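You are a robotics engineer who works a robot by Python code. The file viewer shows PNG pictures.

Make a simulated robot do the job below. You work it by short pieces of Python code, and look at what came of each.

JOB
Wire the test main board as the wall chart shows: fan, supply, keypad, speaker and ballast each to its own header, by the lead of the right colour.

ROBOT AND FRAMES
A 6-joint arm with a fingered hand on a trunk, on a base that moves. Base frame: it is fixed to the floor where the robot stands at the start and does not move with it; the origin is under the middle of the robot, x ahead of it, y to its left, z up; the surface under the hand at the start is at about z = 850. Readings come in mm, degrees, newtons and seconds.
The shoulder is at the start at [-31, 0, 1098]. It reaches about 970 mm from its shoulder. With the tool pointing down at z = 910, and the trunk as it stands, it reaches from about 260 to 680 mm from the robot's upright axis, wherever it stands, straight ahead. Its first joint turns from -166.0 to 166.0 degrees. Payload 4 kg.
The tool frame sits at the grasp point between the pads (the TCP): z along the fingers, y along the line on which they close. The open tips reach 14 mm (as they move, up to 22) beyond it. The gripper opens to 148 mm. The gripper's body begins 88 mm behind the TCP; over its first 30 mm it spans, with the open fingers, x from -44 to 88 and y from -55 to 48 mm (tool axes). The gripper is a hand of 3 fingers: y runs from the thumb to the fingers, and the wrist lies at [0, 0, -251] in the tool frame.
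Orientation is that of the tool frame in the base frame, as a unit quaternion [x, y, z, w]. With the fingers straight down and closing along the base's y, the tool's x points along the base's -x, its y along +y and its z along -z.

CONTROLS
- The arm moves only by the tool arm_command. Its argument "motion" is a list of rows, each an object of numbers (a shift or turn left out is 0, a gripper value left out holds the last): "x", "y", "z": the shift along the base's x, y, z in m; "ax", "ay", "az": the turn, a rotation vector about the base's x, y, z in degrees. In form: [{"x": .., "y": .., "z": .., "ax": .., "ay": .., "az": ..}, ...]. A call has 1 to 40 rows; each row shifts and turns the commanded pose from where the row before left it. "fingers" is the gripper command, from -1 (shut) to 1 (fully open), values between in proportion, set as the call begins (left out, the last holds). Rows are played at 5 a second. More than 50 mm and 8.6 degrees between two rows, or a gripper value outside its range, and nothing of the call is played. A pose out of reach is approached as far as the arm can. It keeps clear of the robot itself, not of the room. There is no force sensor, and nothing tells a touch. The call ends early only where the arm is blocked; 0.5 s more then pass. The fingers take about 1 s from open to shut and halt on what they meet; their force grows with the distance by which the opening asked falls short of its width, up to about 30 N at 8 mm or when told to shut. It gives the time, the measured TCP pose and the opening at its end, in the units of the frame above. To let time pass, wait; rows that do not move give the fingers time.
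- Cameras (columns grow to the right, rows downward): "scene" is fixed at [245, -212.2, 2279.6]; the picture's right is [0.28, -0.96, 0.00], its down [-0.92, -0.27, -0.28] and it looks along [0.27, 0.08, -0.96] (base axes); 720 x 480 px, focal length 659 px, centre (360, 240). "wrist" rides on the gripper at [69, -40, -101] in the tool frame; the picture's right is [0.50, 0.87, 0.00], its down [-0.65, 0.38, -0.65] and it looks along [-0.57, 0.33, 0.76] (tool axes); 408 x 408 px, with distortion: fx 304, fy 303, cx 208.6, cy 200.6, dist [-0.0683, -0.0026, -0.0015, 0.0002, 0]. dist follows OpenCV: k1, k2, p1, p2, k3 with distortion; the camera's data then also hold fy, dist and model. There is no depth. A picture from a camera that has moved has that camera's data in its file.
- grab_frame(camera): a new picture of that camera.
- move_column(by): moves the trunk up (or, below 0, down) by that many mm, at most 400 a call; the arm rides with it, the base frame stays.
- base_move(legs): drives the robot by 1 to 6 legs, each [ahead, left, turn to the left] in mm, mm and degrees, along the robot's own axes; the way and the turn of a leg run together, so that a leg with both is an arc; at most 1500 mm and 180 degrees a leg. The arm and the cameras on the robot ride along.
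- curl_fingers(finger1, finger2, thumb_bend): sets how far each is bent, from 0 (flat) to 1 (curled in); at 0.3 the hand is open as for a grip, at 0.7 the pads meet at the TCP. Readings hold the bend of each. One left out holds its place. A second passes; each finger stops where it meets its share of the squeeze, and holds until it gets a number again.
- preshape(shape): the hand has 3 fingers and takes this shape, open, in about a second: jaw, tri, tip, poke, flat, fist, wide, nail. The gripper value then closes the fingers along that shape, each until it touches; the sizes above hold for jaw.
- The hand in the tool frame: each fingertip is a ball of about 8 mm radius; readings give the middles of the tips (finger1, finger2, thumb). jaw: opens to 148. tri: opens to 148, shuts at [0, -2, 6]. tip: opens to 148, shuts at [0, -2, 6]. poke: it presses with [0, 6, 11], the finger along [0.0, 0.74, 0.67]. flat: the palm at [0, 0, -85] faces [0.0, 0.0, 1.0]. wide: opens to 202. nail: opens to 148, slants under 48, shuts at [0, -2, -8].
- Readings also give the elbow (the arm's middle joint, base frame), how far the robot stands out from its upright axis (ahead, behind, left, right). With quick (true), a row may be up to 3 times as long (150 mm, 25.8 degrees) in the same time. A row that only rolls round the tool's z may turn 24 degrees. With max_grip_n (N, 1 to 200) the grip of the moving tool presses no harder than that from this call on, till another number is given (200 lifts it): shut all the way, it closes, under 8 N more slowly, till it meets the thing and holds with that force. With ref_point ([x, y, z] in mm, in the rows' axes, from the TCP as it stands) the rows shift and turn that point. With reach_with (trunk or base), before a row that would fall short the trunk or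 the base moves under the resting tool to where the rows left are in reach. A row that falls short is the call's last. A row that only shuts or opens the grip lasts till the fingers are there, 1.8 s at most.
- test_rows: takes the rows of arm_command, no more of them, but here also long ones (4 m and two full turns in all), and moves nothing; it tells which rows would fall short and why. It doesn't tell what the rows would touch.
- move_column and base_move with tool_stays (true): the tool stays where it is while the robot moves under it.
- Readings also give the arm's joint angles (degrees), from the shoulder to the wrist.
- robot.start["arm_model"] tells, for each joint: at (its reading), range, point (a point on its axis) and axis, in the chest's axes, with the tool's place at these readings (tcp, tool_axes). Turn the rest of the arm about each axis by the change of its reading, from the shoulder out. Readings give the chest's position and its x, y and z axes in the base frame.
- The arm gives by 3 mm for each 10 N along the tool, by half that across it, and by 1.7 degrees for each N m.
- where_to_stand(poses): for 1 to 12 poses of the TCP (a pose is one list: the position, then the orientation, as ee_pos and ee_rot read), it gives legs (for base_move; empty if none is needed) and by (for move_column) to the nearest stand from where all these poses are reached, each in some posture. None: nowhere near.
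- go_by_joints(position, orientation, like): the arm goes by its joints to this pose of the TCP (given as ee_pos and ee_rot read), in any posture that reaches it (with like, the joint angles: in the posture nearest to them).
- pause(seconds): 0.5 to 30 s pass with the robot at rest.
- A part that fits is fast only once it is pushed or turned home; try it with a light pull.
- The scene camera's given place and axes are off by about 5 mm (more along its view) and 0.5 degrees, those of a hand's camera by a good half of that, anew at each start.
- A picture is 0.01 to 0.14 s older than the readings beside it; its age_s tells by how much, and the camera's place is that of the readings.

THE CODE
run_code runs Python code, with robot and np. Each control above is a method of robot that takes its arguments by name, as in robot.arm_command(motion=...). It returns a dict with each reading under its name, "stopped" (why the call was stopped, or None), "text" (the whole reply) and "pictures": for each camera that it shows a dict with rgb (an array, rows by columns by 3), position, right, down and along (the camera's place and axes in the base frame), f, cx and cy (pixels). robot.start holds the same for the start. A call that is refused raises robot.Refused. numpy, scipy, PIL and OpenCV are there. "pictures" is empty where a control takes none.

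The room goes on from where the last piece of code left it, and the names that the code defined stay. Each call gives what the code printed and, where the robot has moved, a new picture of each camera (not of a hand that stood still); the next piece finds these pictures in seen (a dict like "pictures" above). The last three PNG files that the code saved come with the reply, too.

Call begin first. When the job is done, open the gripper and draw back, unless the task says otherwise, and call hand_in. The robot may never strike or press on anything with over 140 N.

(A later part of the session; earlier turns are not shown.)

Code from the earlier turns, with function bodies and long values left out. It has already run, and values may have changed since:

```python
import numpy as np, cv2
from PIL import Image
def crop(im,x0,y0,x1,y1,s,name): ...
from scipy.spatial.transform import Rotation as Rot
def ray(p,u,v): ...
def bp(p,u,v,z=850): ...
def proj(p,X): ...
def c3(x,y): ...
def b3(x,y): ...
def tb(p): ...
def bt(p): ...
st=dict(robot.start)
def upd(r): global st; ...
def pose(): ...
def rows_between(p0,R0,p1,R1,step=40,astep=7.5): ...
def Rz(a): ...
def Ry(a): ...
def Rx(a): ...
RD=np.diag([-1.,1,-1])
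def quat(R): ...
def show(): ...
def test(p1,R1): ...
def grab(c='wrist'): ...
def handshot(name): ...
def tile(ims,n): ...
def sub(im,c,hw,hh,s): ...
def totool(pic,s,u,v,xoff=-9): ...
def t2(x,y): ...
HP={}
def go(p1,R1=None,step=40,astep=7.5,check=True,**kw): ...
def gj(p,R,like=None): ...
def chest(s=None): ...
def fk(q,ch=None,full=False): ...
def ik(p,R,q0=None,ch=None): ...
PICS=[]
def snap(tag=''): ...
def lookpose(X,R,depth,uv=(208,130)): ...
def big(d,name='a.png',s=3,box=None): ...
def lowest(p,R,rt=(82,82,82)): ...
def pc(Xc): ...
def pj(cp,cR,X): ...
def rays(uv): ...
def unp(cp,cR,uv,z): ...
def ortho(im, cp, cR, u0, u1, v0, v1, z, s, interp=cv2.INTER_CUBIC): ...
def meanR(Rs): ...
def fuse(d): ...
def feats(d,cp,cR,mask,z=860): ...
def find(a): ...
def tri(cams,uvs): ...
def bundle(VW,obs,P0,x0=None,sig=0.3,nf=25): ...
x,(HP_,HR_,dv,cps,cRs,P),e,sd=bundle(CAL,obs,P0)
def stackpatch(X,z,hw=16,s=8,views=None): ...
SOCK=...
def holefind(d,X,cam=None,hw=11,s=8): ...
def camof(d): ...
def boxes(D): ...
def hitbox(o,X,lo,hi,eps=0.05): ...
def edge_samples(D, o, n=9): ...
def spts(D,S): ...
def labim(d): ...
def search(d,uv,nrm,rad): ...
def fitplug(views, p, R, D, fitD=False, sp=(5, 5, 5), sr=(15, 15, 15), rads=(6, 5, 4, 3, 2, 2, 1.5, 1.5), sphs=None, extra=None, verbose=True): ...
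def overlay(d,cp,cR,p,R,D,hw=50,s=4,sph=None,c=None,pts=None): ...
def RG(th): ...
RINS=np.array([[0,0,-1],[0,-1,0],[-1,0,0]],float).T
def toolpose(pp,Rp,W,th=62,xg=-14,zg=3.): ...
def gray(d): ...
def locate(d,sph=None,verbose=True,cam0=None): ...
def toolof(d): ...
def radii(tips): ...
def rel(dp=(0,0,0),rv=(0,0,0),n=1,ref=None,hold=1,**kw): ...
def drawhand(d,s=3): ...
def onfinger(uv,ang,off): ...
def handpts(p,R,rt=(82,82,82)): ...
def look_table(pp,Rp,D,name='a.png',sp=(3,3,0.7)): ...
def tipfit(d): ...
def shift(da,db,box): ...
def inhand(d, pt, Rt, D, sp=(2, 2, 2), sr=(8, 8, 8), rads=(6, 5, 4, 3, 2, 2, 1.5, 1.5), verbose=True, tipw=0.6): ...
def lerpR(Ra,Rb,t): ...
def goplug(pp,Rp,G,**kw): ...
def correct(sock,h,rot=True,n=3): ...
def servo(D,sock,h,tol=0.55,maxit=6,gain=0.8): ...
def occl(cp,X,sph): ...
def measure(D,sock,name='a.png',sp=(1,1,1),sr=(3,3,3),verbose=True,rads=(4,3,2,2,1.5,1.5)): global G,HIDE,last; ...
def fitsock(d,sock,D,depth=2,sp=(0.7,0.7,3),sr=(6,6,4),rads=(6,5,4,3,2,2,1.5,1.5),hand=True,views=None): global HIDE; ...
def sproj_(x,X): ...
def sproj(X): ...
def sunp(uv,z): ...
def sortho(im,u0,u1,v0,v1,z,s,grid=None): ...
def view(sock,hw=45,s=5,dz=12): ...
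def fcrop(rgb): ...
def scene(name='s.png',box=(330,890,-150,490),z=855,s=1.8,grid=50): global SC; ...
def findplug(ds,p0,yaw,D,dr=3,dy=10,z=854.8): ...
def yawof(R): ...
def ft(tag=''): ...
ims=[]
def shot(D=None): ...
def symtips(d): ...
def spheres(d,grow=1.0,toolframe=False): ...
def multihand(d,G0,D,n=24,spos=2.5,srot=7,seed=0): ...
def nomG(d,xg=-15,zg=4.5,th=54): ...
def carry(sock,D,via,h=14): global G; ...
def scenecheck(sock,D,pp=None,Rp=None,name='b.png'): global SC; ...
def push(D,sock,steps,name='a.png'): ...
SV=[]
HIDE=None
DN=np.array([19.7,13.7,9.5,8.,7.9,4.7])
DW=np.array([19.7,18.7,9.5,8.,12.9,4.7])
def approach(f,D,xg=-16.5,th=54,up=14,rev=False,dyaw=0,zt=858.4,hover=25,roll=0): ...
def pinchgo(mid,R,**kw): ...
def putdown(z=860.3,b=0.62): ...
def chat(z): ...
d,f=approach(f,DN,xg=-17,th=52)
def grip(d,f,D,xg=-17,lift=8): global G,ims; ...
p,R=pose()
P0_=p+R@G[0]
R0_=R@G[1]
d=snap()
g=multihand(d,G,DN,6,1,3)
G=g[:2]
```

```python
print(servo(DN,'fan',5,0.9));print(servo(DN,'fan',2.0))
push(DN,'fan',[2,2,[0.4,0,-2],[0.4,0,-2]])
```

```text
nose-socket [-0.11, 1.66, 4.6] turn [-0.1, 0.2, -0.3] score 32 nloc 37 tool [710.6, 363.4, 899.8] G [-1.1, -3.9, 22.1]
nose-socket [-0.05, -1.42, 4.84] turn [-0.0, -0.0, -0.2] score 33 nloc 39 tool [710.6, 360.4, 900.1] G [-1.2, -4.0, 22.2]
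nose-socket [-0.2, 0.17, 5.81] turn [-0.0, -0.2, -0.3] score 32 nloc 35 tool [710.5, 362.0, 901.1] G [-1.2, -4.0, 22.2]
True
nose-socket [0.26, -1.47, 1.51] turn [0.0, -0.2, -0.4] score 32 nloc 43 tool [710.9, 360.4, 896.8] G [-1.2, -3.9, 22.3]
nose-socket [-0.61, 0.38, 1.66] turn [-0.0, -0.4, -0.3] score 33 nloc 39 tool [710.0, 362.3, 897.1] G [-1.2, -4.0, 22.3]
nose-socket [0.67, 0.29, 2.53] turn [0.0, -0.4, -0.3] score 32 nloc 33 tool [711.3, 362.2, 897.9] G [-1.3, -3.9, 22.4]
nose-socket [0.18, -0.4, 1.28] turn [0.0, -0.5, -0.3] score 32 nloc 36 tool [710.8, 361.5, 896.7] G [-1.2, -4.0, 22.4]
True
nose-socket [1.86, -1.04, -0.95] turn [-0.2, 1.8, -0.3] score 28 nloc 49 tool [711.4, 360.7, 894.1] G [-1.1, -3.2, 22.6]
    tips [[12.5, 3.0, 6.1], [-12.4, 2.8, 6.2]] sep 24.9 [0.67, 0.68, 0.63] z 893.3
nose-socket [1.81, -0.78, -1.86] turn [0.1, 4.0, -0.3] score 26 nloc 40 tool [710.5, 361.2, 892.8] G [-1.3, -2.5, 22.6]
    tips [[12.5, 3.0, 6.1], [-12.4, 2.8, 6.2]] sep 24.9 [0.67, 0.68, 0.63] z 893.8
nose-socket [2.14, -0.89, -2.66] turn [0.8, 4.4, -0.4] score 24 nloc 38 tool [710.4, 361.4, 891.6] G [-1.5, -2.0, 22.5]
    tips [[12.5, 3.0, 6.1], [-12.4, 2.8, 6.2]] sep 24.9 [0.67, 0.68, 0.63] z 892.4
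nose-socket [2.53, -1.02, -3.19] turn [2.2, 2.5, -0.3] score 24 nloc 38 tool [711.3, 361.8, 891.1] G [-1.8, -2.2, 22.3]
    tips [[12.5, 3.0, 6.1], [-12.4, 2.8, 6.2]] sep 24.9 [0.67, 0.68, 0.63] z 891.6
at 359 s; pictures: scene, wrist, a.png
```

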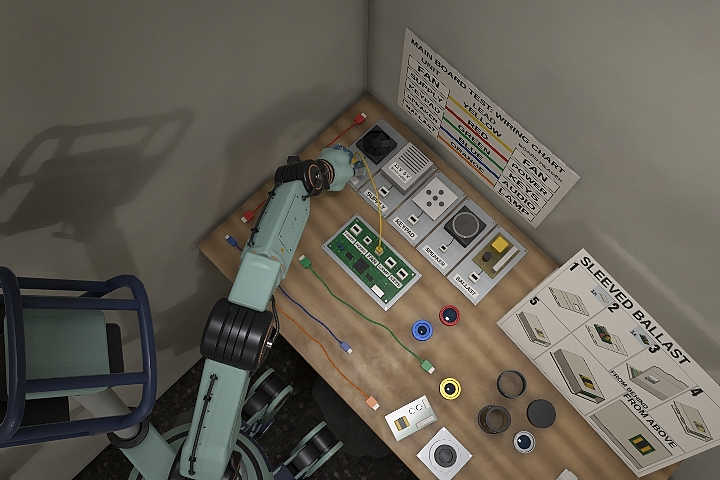

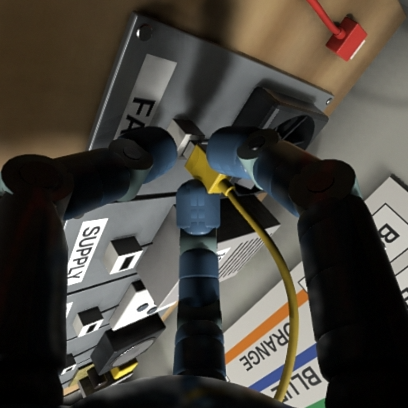

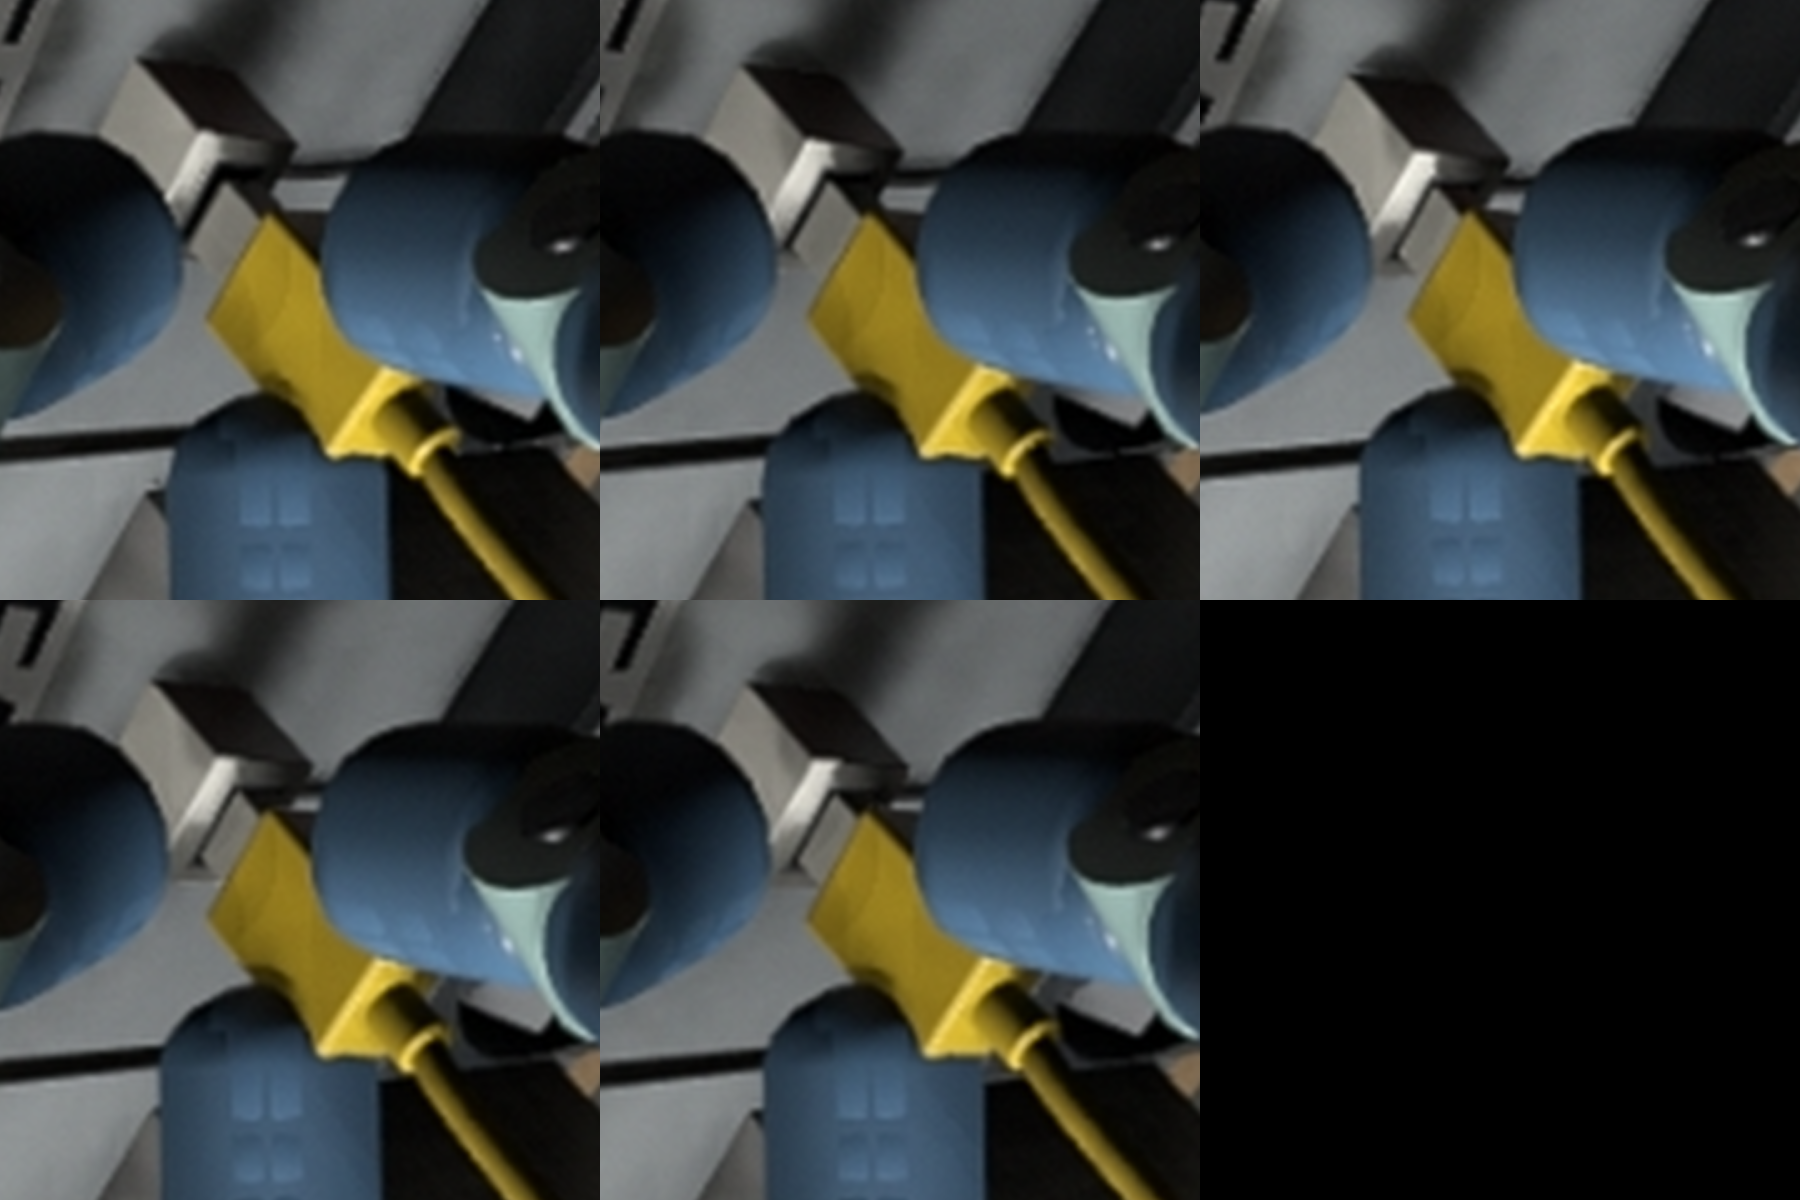

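```python
def pushhome(D,sock,maxn=5,step=2.0,name='a.png',du=0.2):
    ims=[last['raw']];tot=0
    for i in range(maxn):
        z0=last['nose'][2];rel([du,0,-step],n=2,hold=2);tot+=step;measure(D,sock,None,verbose=False);ims.append(last['raw']);ft('   ')
        if last['nose'][2]-SOCK[sock][2]<-7.6 or last['score']<8 or abs(last['rv'][1])>9 or abs(last['rv'][0])>9: break
    Image.fromarray(tile(ims,min(3,len(ims)))).save(name);return tot
pushhome(DN,'fan',5)
```

```text
nose-socket [2.53, -1.59, -4.18] turn [3.8, 1.9, 0.4] score 23 nloc 40 tool [711.5, 361.3, 889.8] G [-1.7, -2.1, 22.0]
    tips [[12.5, 3.0, 6.1], [-10.7, 4.8, 6.2]] sep 23.3 [0.67, 0.68, 0.63] z 888.9
nose-socket [2.04, -1.29, -4.4] turn [5.0, 1.9, 1.0] score 21 nloc 42 tool [711.0, 361.6, 888.8] G [-1.4, -1.7, 21.4]
    tips [[13.9, 3.3, 7.1], [-10.7, 4.8, 6.2]] sep 24.7 [0.67, 0.68, 0.63] z 888.6
nose-socket [1.58, -0.8, -4.65] turn [5.3, 3.7, 0.3] score 23 nloc 43 tool [709.9, 362.0, 887.7] G [-1.3, -0.9, 21.1]
    tips [[13.5, 3.9, 7.4], [-10.6, 4.5, 6.3]] sep 24.1 [0.66, 0.68, 0.63] z 887.8
nose-socket [1.93, -1.47, -7.66] turn [6.3, 3.2, -0.5] score 12 nloc 34 tool [710.7, 361.6, 884.9] G [-1.4, -1.3, 21.0]
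    tips [[14.2, 3.7, 6.3], [-11.2, 3.8, 6.3]] sep 25.4 [0.66, 0.68, 0.63] z 884.8
at 363 s; pictures: scene, wrist, a.png
```

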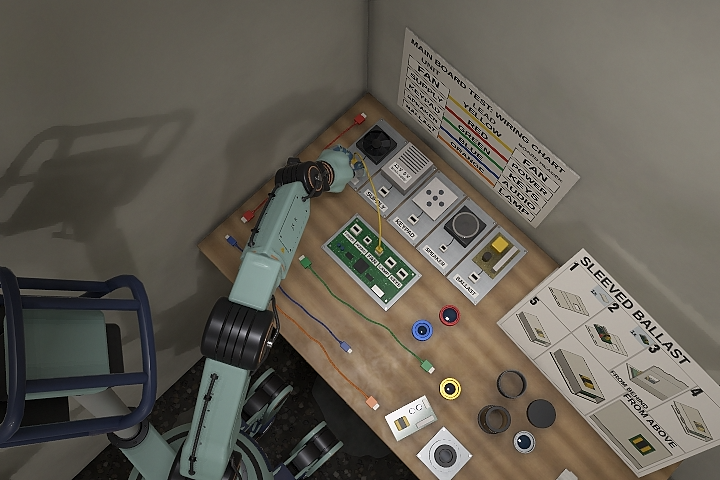

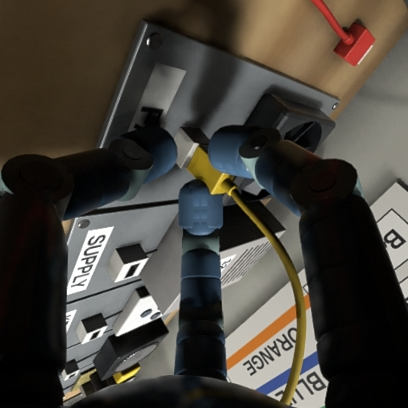

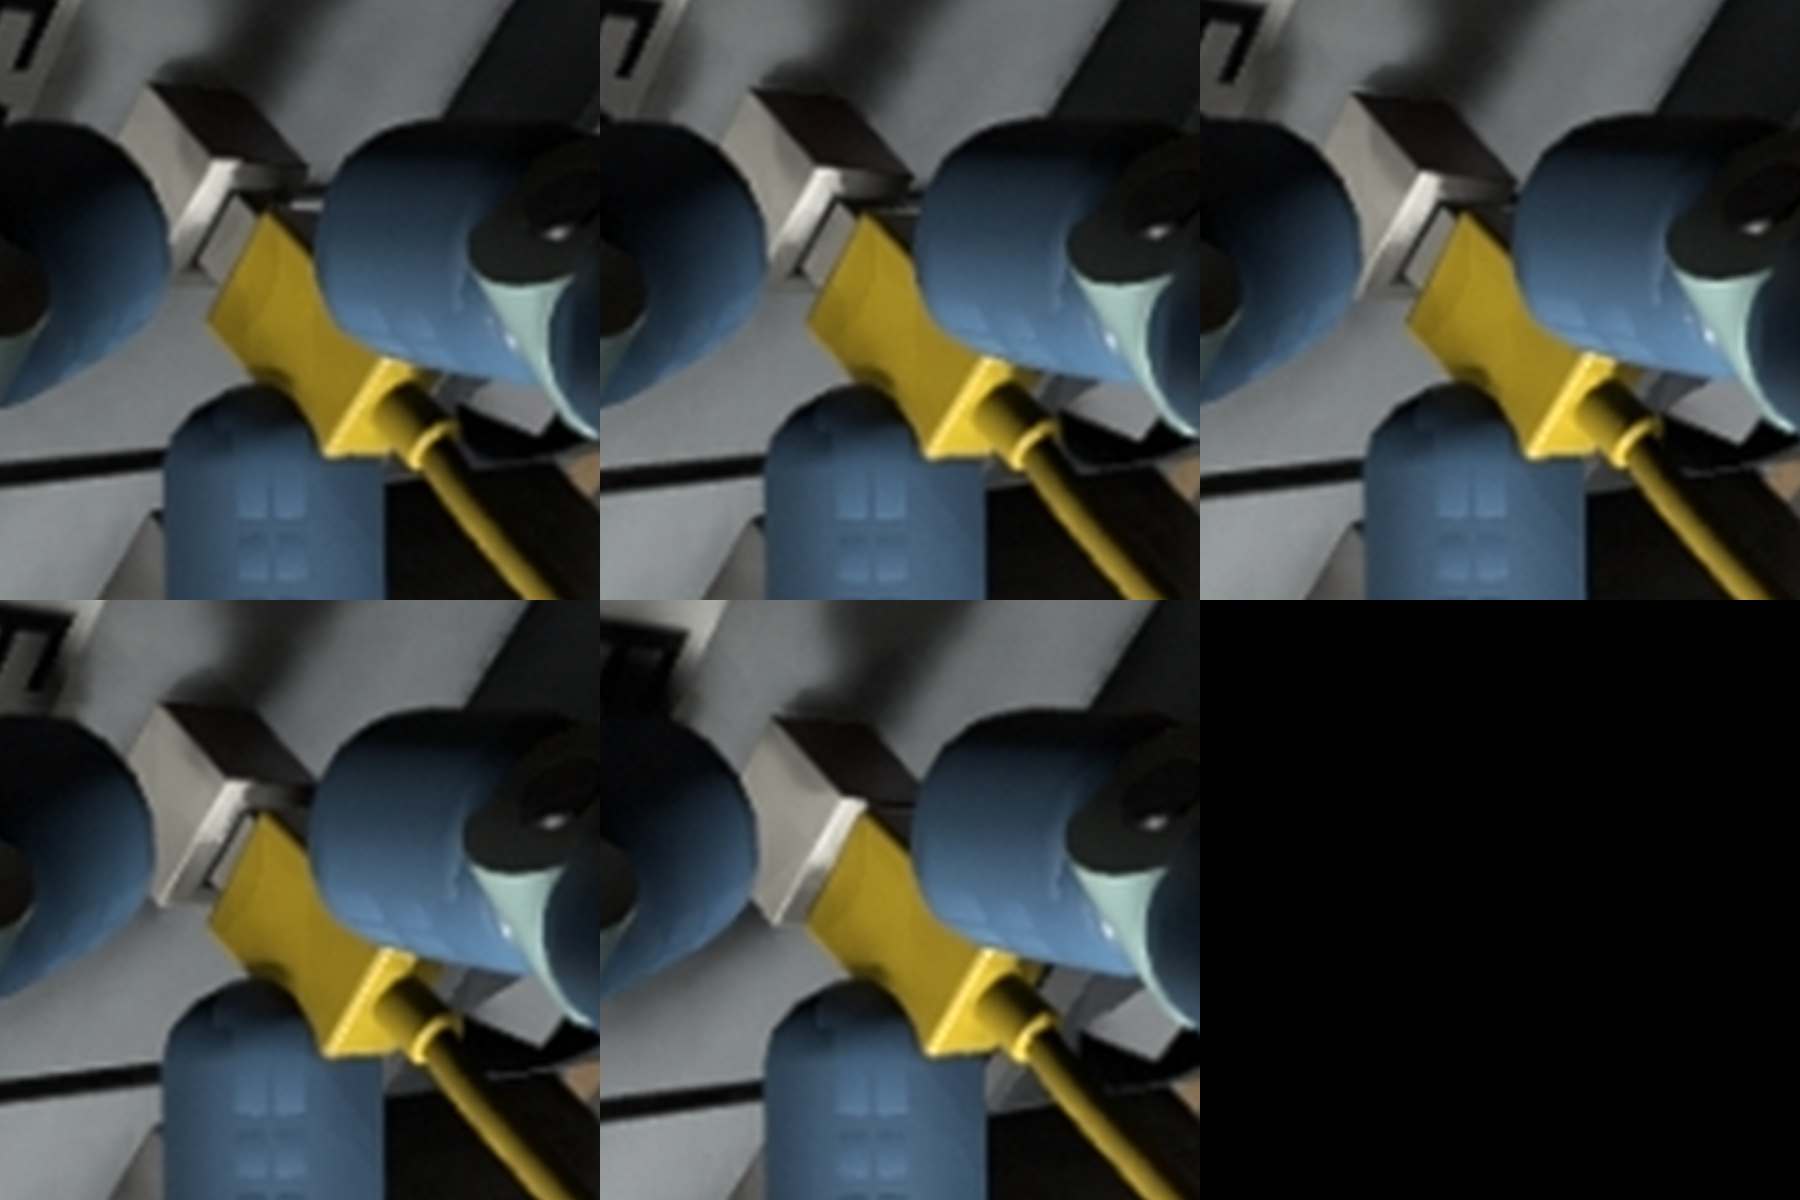

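```python
def finish(D,sock,load,b=0.615,pull=2.0,extra=1.5):
    ims=[]
    for dz in (-extra,load+extra+pull,):
        rel([0,0,dz],n=3,hold=2);measure(D,sock,None,verbose=False);ims.append(last['raw'])
    rel([0,0,-pull],n=2)
    upd(robot.curl_fingers(finger1=b,finger2=b));ft('open')
    d,im=view(sock,60,5);f=fitsock(d,sock,D,8.5);ims.append(im)
    Image.fromarray(tile(ims,3)).save('a.png');return f
finish(DN,'fan',4.2);
```

```text
nose-socket [2.34, -1.62, -7.91] turn [6.9, 3.5, -0.5] score 11 nloc 43 tool [711.7, 362.0, 884.2] G [-1.8, -1.5, 20.1]
nose-socket [2.72, -2.03, -5.64] turn [8.5, 2.4, -1.7] score 8 nloc 41 tool [712.8, 362.5, 886.8] G [-2.4, -2.1, 20.1]
open tips [[21.5, 12.1, 5.9], [-22.0, 11.9, 6.7]] sep 43.5 [0.61, 0.61, 0.63] z 885.5
tool [713.1, 362.8, 886.4] tips [[21.5, 12.1, 5.9], [-22.0, 11.9, 6.7]] [0.61, 0.61, 0.63]
fit: n 50 score 37.7 med 0.2 sd [0.34, 0.27, 0.41, 0.86, 1.21, 1.15]
fan nose-socket [-0.01, -0.14, -7.31] lean [-3.6, 0.8, 1.7] tips [[-24.0, -20.2, -5.0], [-17.8, 22.9, -4.7], [-0.3, -2.4, 21.3]]
at 367 s; pictures: scene, wrist, a.png
```

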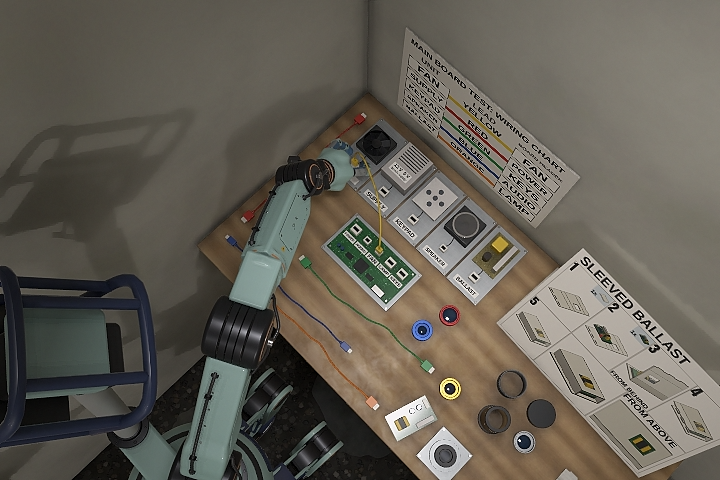

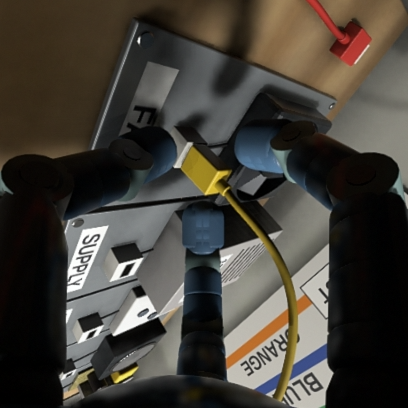

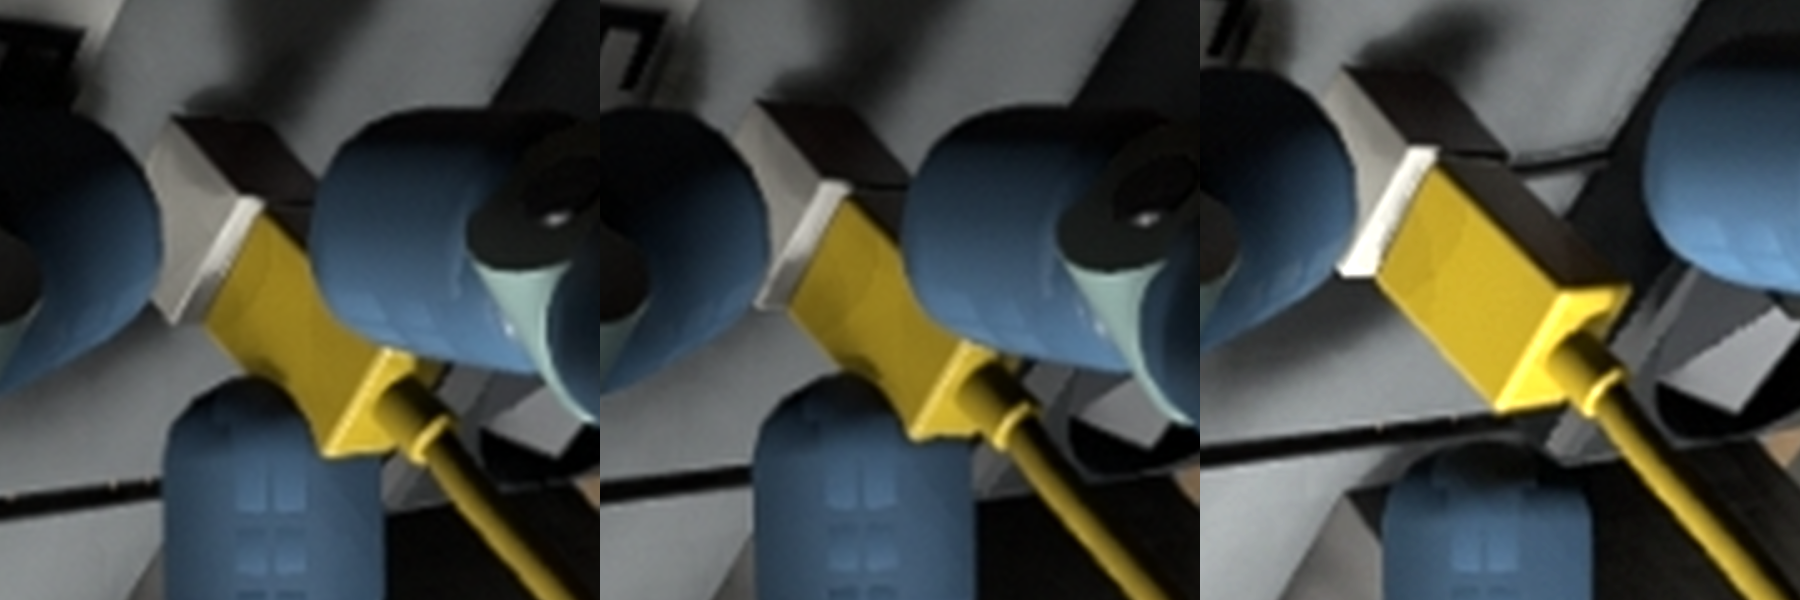

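```python
def inspect(sock,D,poses,name='a.png',low=950):
    global HIDE
    SV=[]
    for yaw,ty,dep in poses:
        R=Ry(ty)@Rz(yaw)@RD;p=lookpose(SOCK[sock]+[0,0,10],R,dep,(208,110));lo=lowest(p,R,(50,50,50))
        if lo[0]<low: p[2]+=low-lo[0]
        go(p,R);d=snap();locate(d,spheres(d,2),False);SV.append(d)
    return SV
def seatfit(sock,D,SV,name='a.png'):
    global HIDE
    HIDE=lambda X:X[:,2]<SOCK[sock][2]+0.8
    vs=[(q,*camof(q)) for q in SV]
    try: f=fitplug(vs,SOCK[sock]-[0,0,.3],RINS,D,False,sp=(1.5,1.5,2),sr=(5,5,5),rads=(4,3,2,2,1.5,1.5),sphs=[spheres(q,0.7) for q in SV])
    finally: HIDE=None
    print(sock,'shoulder-socket',(f[0]-SOCK[sock]).round(2).tolist(),'lean',Rot.from_matrix(f[1]@RINS.T).as_rotvec(degrees=True),[q['nloc'] for q in SV])
    ims=[overlay(*v,f[0],f[1],f[2],30,7) for v in vs]+[sub(v[0]['rgb'],pj(v[1],v[2],f[0]-f[1][:,0]*5),30,30,7) for v in vs]
    if name: Image.fromarray(tile(ims,len(vs))).save(name)
    return f
d0=PICS[-1]
rel([-25,5,20],n=4);rel([-25,0,40],n=3)
upd(robot.arm_command(motion=[{}]*3,fingers=0.1))
SV2=inspect('fan',DN,[(-60,-25,215),(-20,-25,215)])
seatfit('fan',DN,SV2+[d0]);seatfit('FAN',DN,SV,None);scene('b.png')
```

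```text
fit: n 132 score 106.1 med 0.2 sd [0.33, 0.17, 0.22, 0.71, 1.16, 0.89]
fan shoulder-socket [0.87, -0.13, 0.23] lean [-3.4  0.4  1. ] [44, 71, 46]
fit: n 177 score 141.8 med 0.18 sd [0.25, 0.15, 0.18, 0.6, 0.9, 0.79]
FAN shoulder-socket [0.3, -0.08, -0.44] lean [-0.1 -0.1  2.8] [346, 265, 313, 129]
at 374 s; pictures: scene, wrist, a.png, b.png
```

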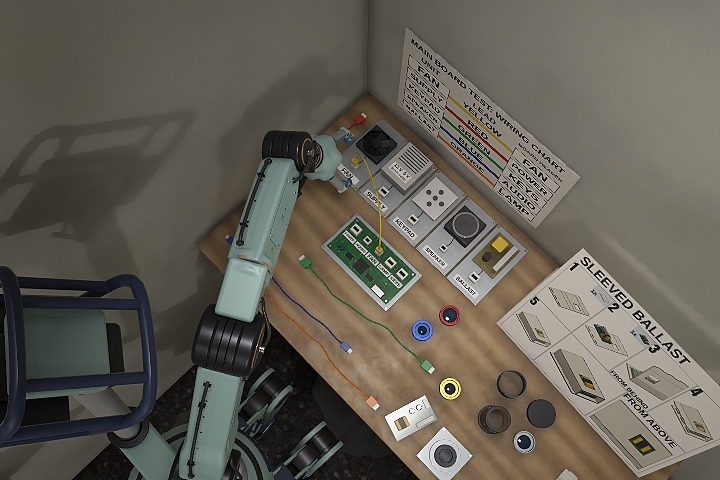

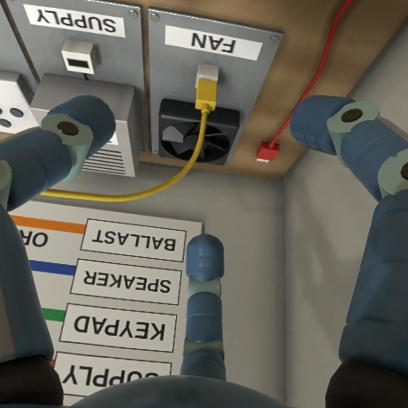

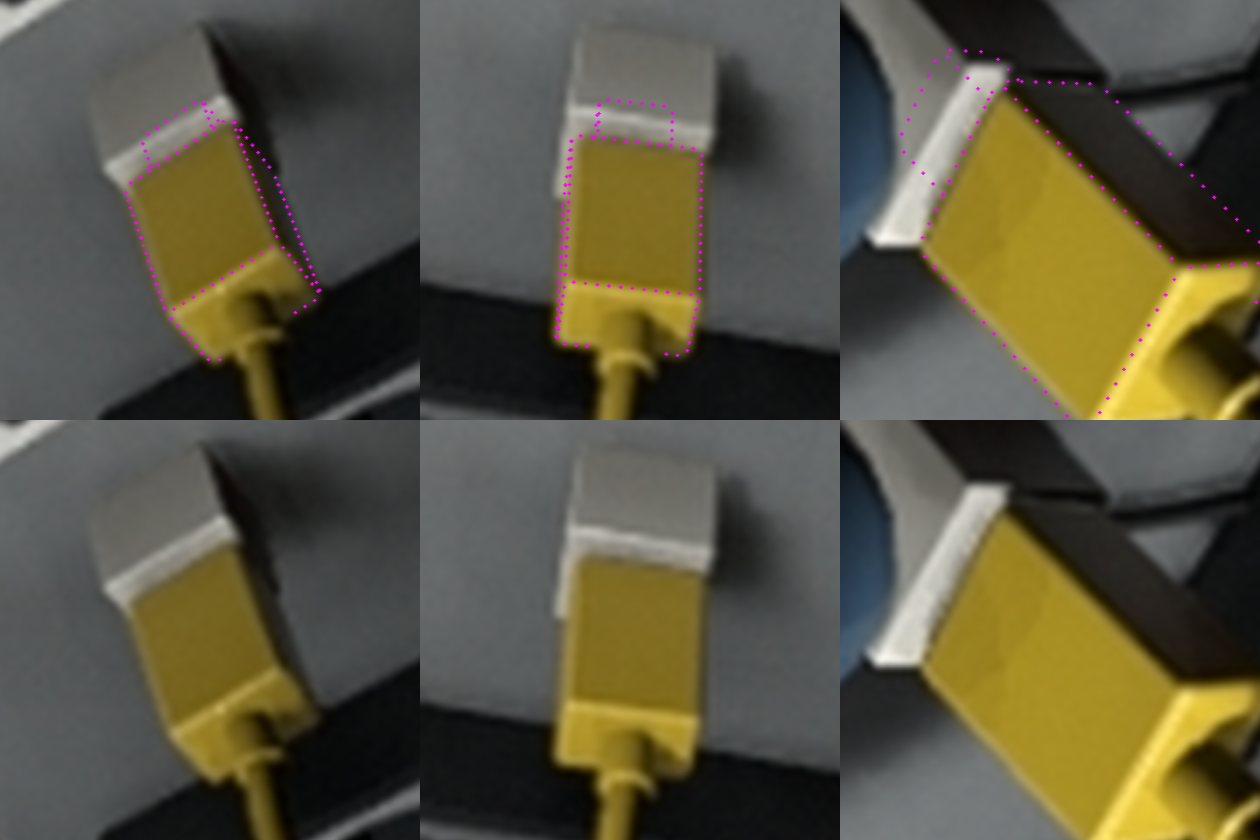

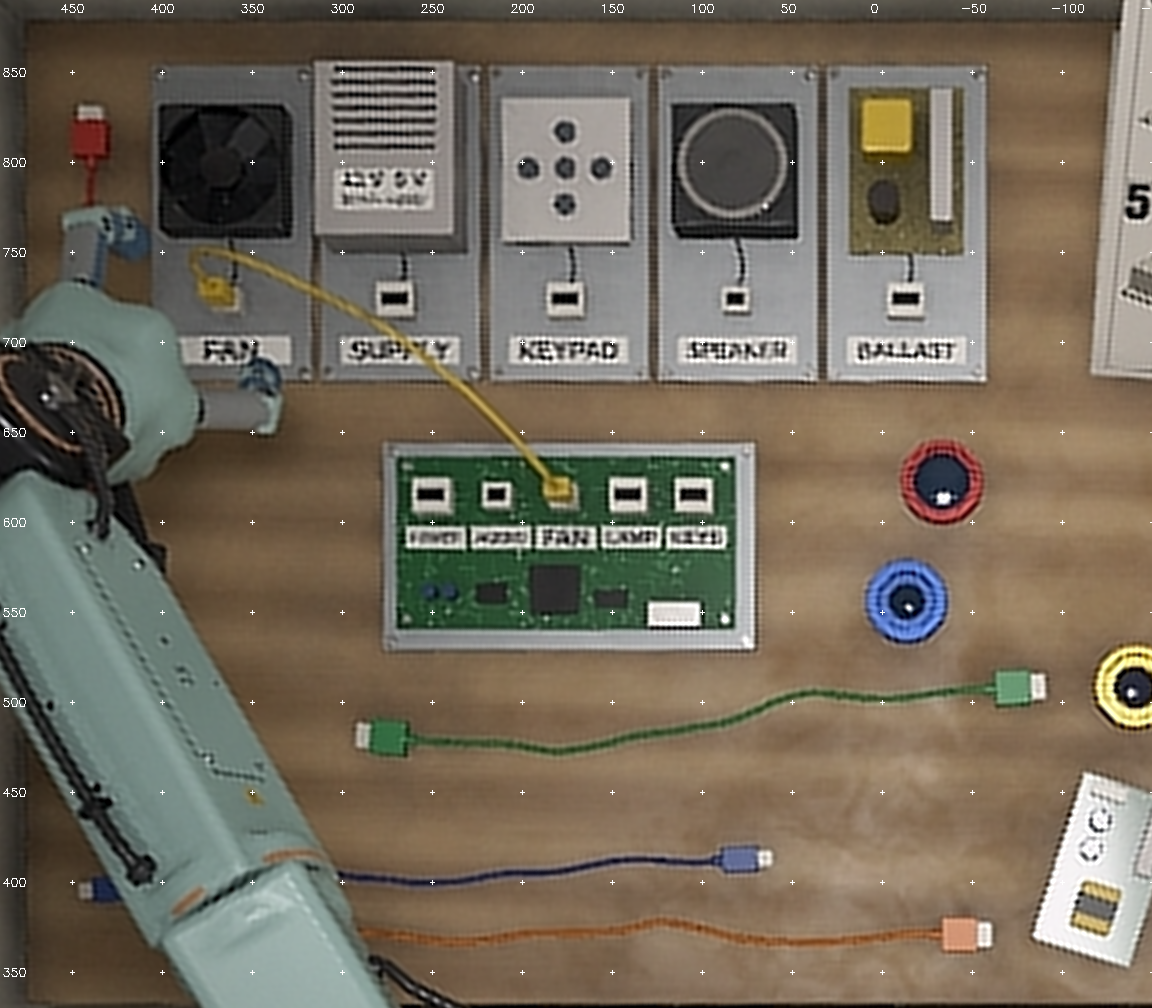

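```python
p,R=pose();go([560,370,990],R)
upd(robot.arm_command(motion=[{}]*3,fingers=-0.7))
go([480,370,960],Rz(150)@RG(10))
R=Rz(90)@RG(32);p=lookpose([462,446,855],R,175,(205,105));print(p,np.round(lowest(p,R,(19,19,19))),ik(p,R,[-20,10,0,100,30,60,90]))
go(p,R);show();d=snap();fuse(d)
f=findplug([d],[453,446],180,DW,dr=4,dy=8)
Image.fromarray(overlay(d,*camof(d),f[0],f[1],DW,70,6)).save('a.png')
pt=f[0]+f[1]@np.array([-10,0,0])+[0,-2,11]-R@np.array([0,5,6]);print(pt,np.round(lowest(pt,R,(10,10,10))),ik(pt,R))
```

```text
[457.4 405.7 908.6] [890. 436. 546.] (array([-27.1,   5.9,   0. , 106.9,  32.6,  45.8,  94.9]), np.float64(4.298330039017437e-13))
pos [458.3 405.8 908.9] x [1.0, -0.003, 0.008] y [0.002, -0.849, -0.528] z [0.008, 0.528, -0.849] w 23.9 bend [0.64, 0.64, 0.63]
  q [-27.1, 5.9, 0.0, 106.7, 32.4, 45.5, 95.0] out [481.0, 317.0, 357.0, 260.0] elbow [ 188.9  123.  1282.6]
found [452.6 447.2 854.5] [178.9  -0.9  -0.7] score 74
[462.6 446.  873.1] [857. 471. 552.] (array([-31. ,  12. ,   0. , 104.8,  33.4,  40.5,  96. ]), np.float64(4.9697750927205e-13))
at 382 s; pictures: scene, wrist, a.png
```

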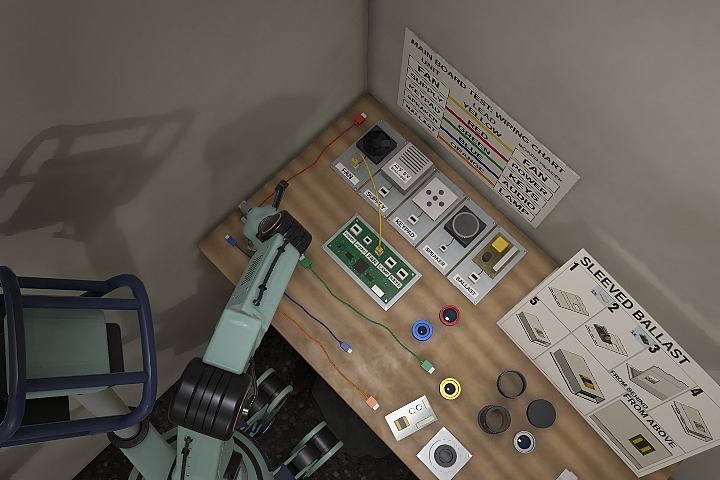

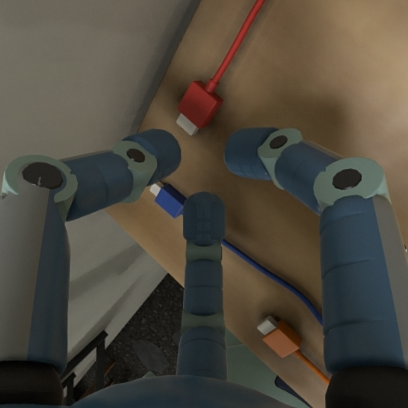

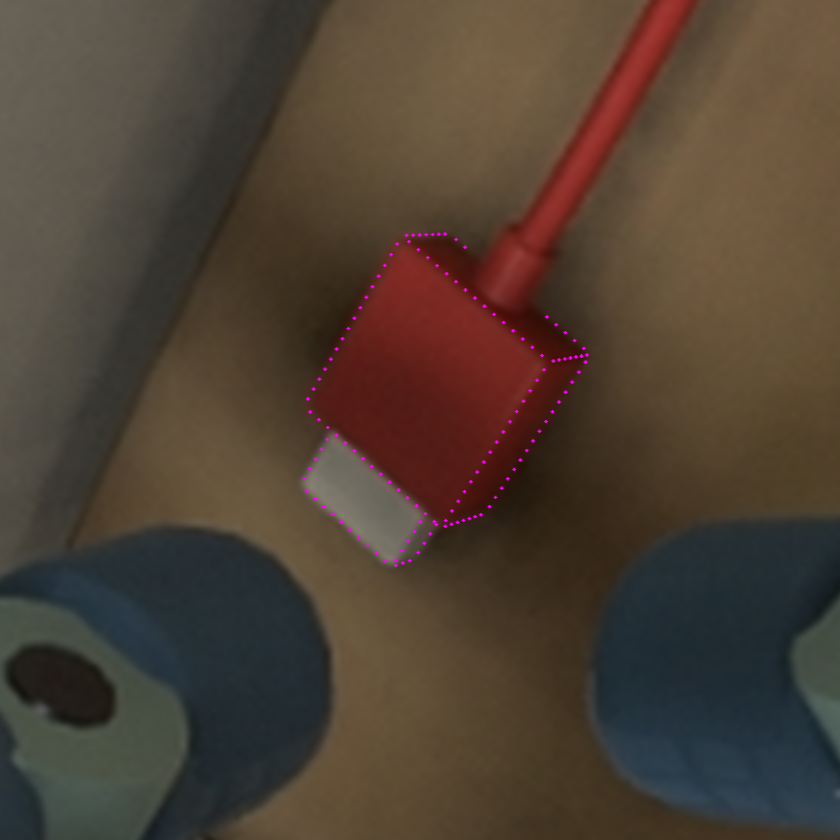

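```python
upd(robot.arm_command(motion=[{}]*3,fingers=-0.94));print(st['fingertips'])
c=f[0]+f[1]@np.array([-10,0,0])+[0,1,0]
pinchgo([c[0],c[1],878],R,step=15)
d=snap();fuse(d);ims=[sub(d['rgb'],(204,170),100,100,3)];mid=tipfit(d)[:2].mean(0);print(mid)
rel(np.array([c[0],c[1],865.2])-mid,n=4,hold=2);d=snap();fuse(d);ims.append(sub(d['rgb'],(204,170),100,100,3));print(tipfit(d),st['fingertips'])
rel([-2,-20,0],n=6,hold=2);d=snap();fuse(d);ims.append(sub(d['rgb'],(204,170),100,100,3));print(tipfit(d),st['fingertips'])
Image.fromarray(tile(ims,3)).save('a.png')
```

```text
[[6.5, 3.0, 3.1], [-6.6, 2.6, 2.4], [0.0, -6.9, 4.0]]
[461.9 448.3 873.5]
[[470.9 449.1 869.1]
 [454.4 448.9 869. ]
 [462.  460.7 874.2]] [[8.6, 2.7, 5.2], [-7.9, 3.0, 5.1], [-0.3, -9.8, 7.0]]
[[472.4 427.  861.8]
 [450.1 427.  861.8]
 [461.3 441.8 871.7]] [[10.8, 7.9, 7.6], [-11.5, 8.0, 7.6], [-0.3, -9.8, 7.0]]
at 389 s; pictures: scene, wrist, a.png
```

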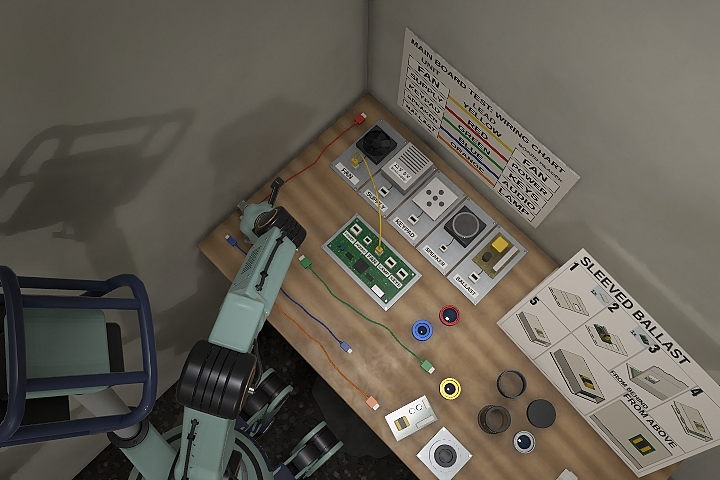

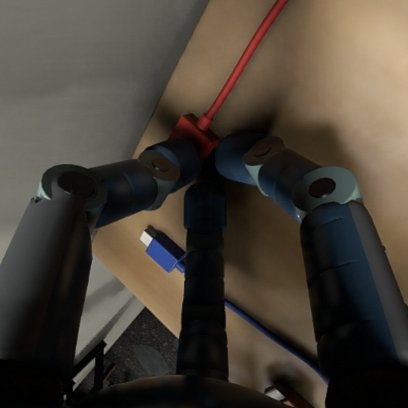

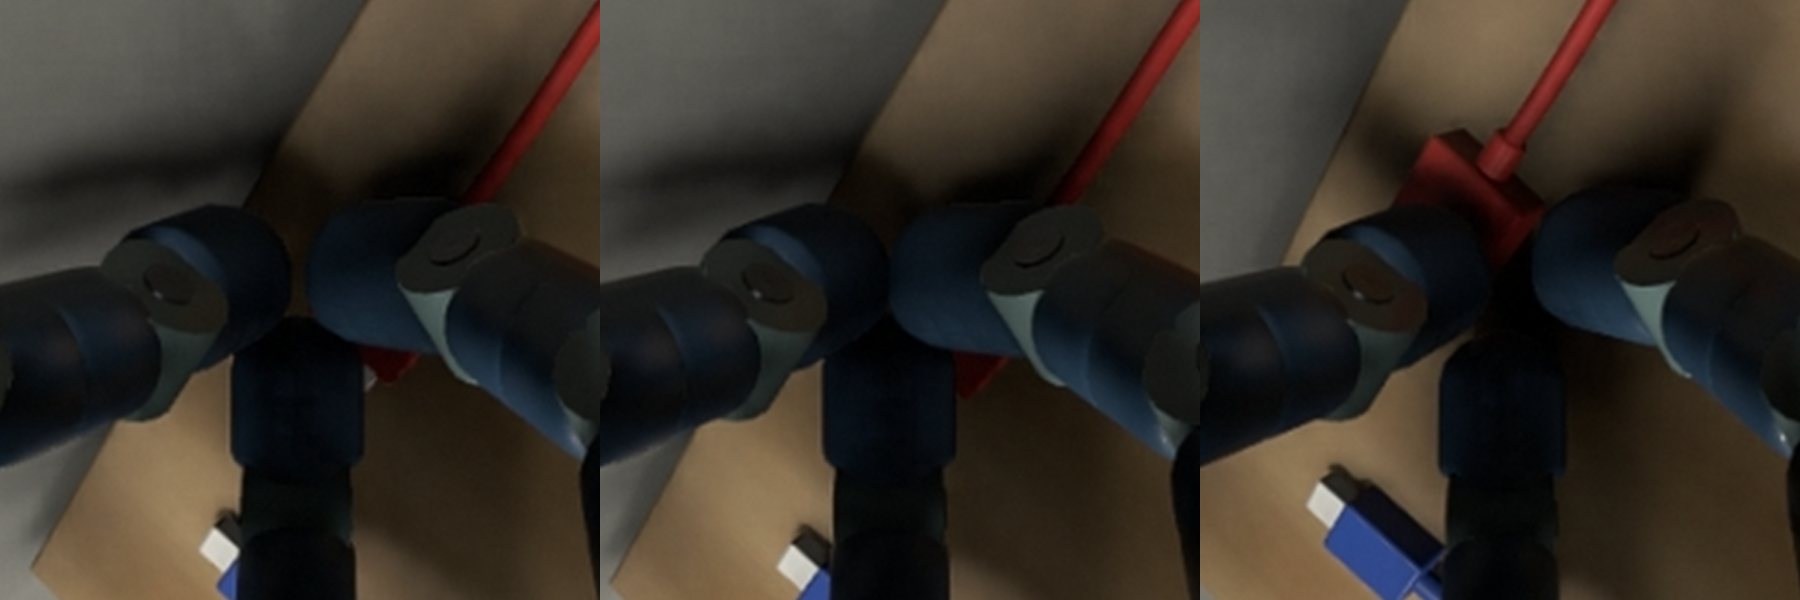

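```python
show()
rel([0,0,15],n=3)
for i in range(4):
    upd(robot.pause(seconds=0.5));print(st['t'],st['fingertips'],st['gripper_width'],st['bend'])
upd(robot.curl_fingers(finger1=0.675,finger2=0.675,thumb_bend=0.675))
for i in range(3):
    upd(robot.pause(seconds=0.5));print(st['t'],st['fingertips'],st['gripper_width'],st['bend'])
rel([-5,-20,20],n=3);d=snap();fuse(d);f=findplug([d],[453,446],180,DW,dr=4,dy=8)
Image.fromarray(overlay(d,*camof(d),f[0],f[1],DW,70,6)).save('a.png')
```

```text
pos [461.9 429.3 873.1] x [1.0, -0.002, -0.002] y [-0.003, -0.849, -0.528] z [-0.001, 0.528, -0.849] w 2.7 bend [0.66, 0.65, 0.69]
  q [-29.1, 10.8, 0.0, 106.3, 34.5, 41.3, 93.6] out [485.0, 317.0, 373.0, 260.0] elbow [ 211.9  140.7 1268.1]
390.4 [[9.3, 5.1, 6.7], [-9.7, 4.7, 5.2], [-0.3, -9.8, 7.0]] 4.1 [0.68, 0.69, 0.69]
391.0 [[9.3, 5.1, 6.7], [-9.7, 4.7, 5.2], [-0.3, -9.8, 7.0]] 4.1 [0.68, 0.69, 0.69]
391.5 [[9.3, 5.1, 6.7], [-9.7, 4.7, 5.2], [-0.3, -9.8, 7.0]] 4.1 [0.68, 0.69, 0.69]
392.0 [[9.3, 5.1, 6.7], [-9.7, 4.7, 5.2], [-0.3, -9.8, 7.0]] 4.1 [0.68, 0.69, 0.69]
393.3 [[11.7, 6.6, 6.3], [-11.3, 7.5, 5.6], [-0.2, -12.3, 6.1]] 8.4 [0.67, 0.67, 0.67]
393.8 [[11.7, 6.6, 6.3], [-11.3, 7.5, 5.6], [-0.2, -12.3, 6.1]] 8.4 [0.67, 0.67, 0.67]
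394.3 [[11.7, 6.6, 6.3], [-11.3, 7.5, 5.6], [-0.2, -12.3, 6.1]] 8.4 [0.67, 0.67, 0.67]
found [452.5 450.2 854.4] [178.   -0.8  -0.7] score 77
at 395 s; pictures: scene, wrist, a.png
```

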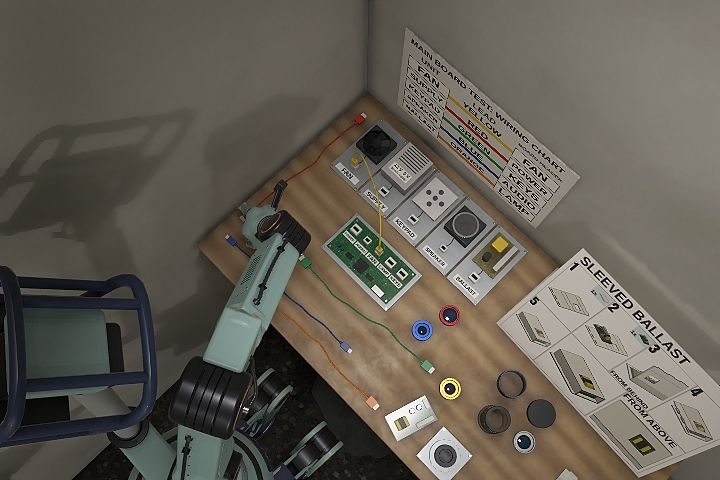

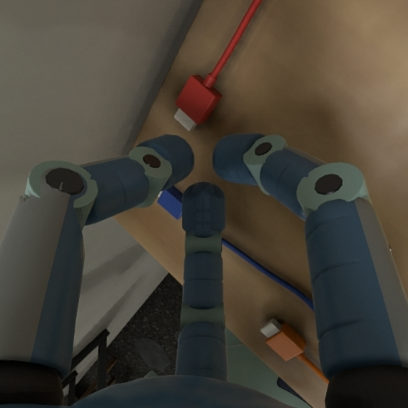

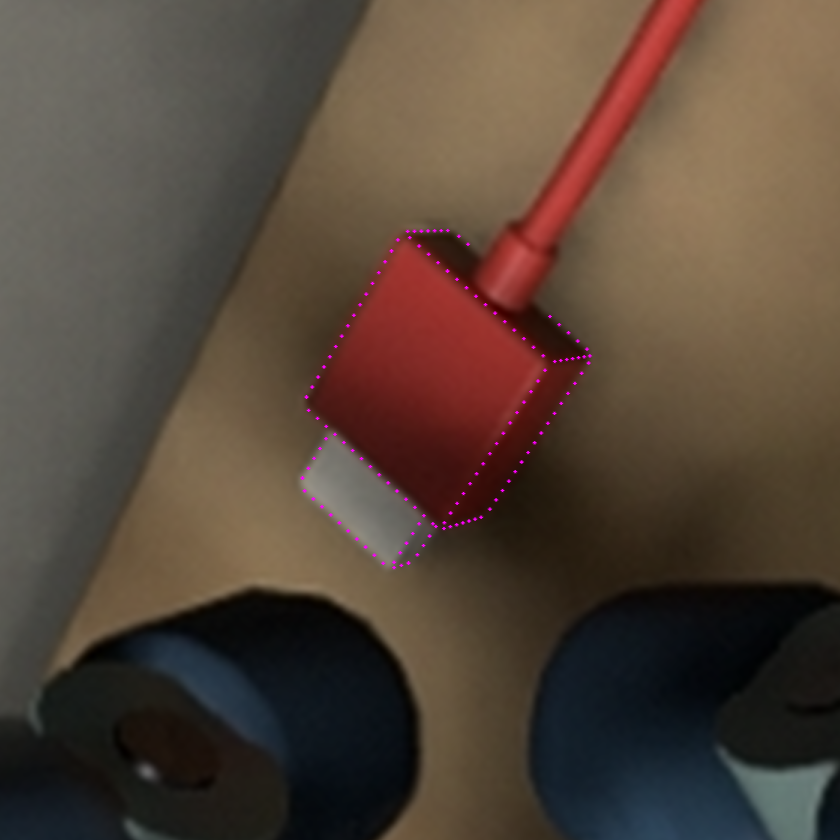

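```python
print([totool(HP['poke'][0],HP['poke'][2],*t2(*q)).round(0).tolist() for q in [(1015,675),(1058,603),(1072,549),(1074,507)]]) if False else None
c_=np.array([454.5,155.2]);t2=lambda x,y:(c_[0]+((x%400)-200)/2,c_[1]+((y%400)-200)/2)
print('poke thumb',[totool(HP['poke'][0],HP['poke'][2],*t2(*q)).round(0).tolist() for q in [(1015,675),(1058,603),(1072,549),(1074,507)]])
rel([0,-20,40],n=3)
upd(robot.preshape(shape='poke'));print(st['fingertips'],st['bend'],st['stands out'])
d=snap();fuse(d);big(d,'a.png',3)
```

```text
poke thumb [[-9.0, -40.0, -89.0], [-9.0, -28.0, -40.0], [-9.0, -11.0, -10.0], [-9.0, 6.0, 9.0]]
[[15.1, 8.3, -31.1], [-15.4, 8.1, -28.7], [-0.2, 3.0, 5.3]] [0.78, 0.78, 0.94] [479.0, 317.0, 357.0, 260.0]
at 398 s; pictures: scene, wrist, a.png
```

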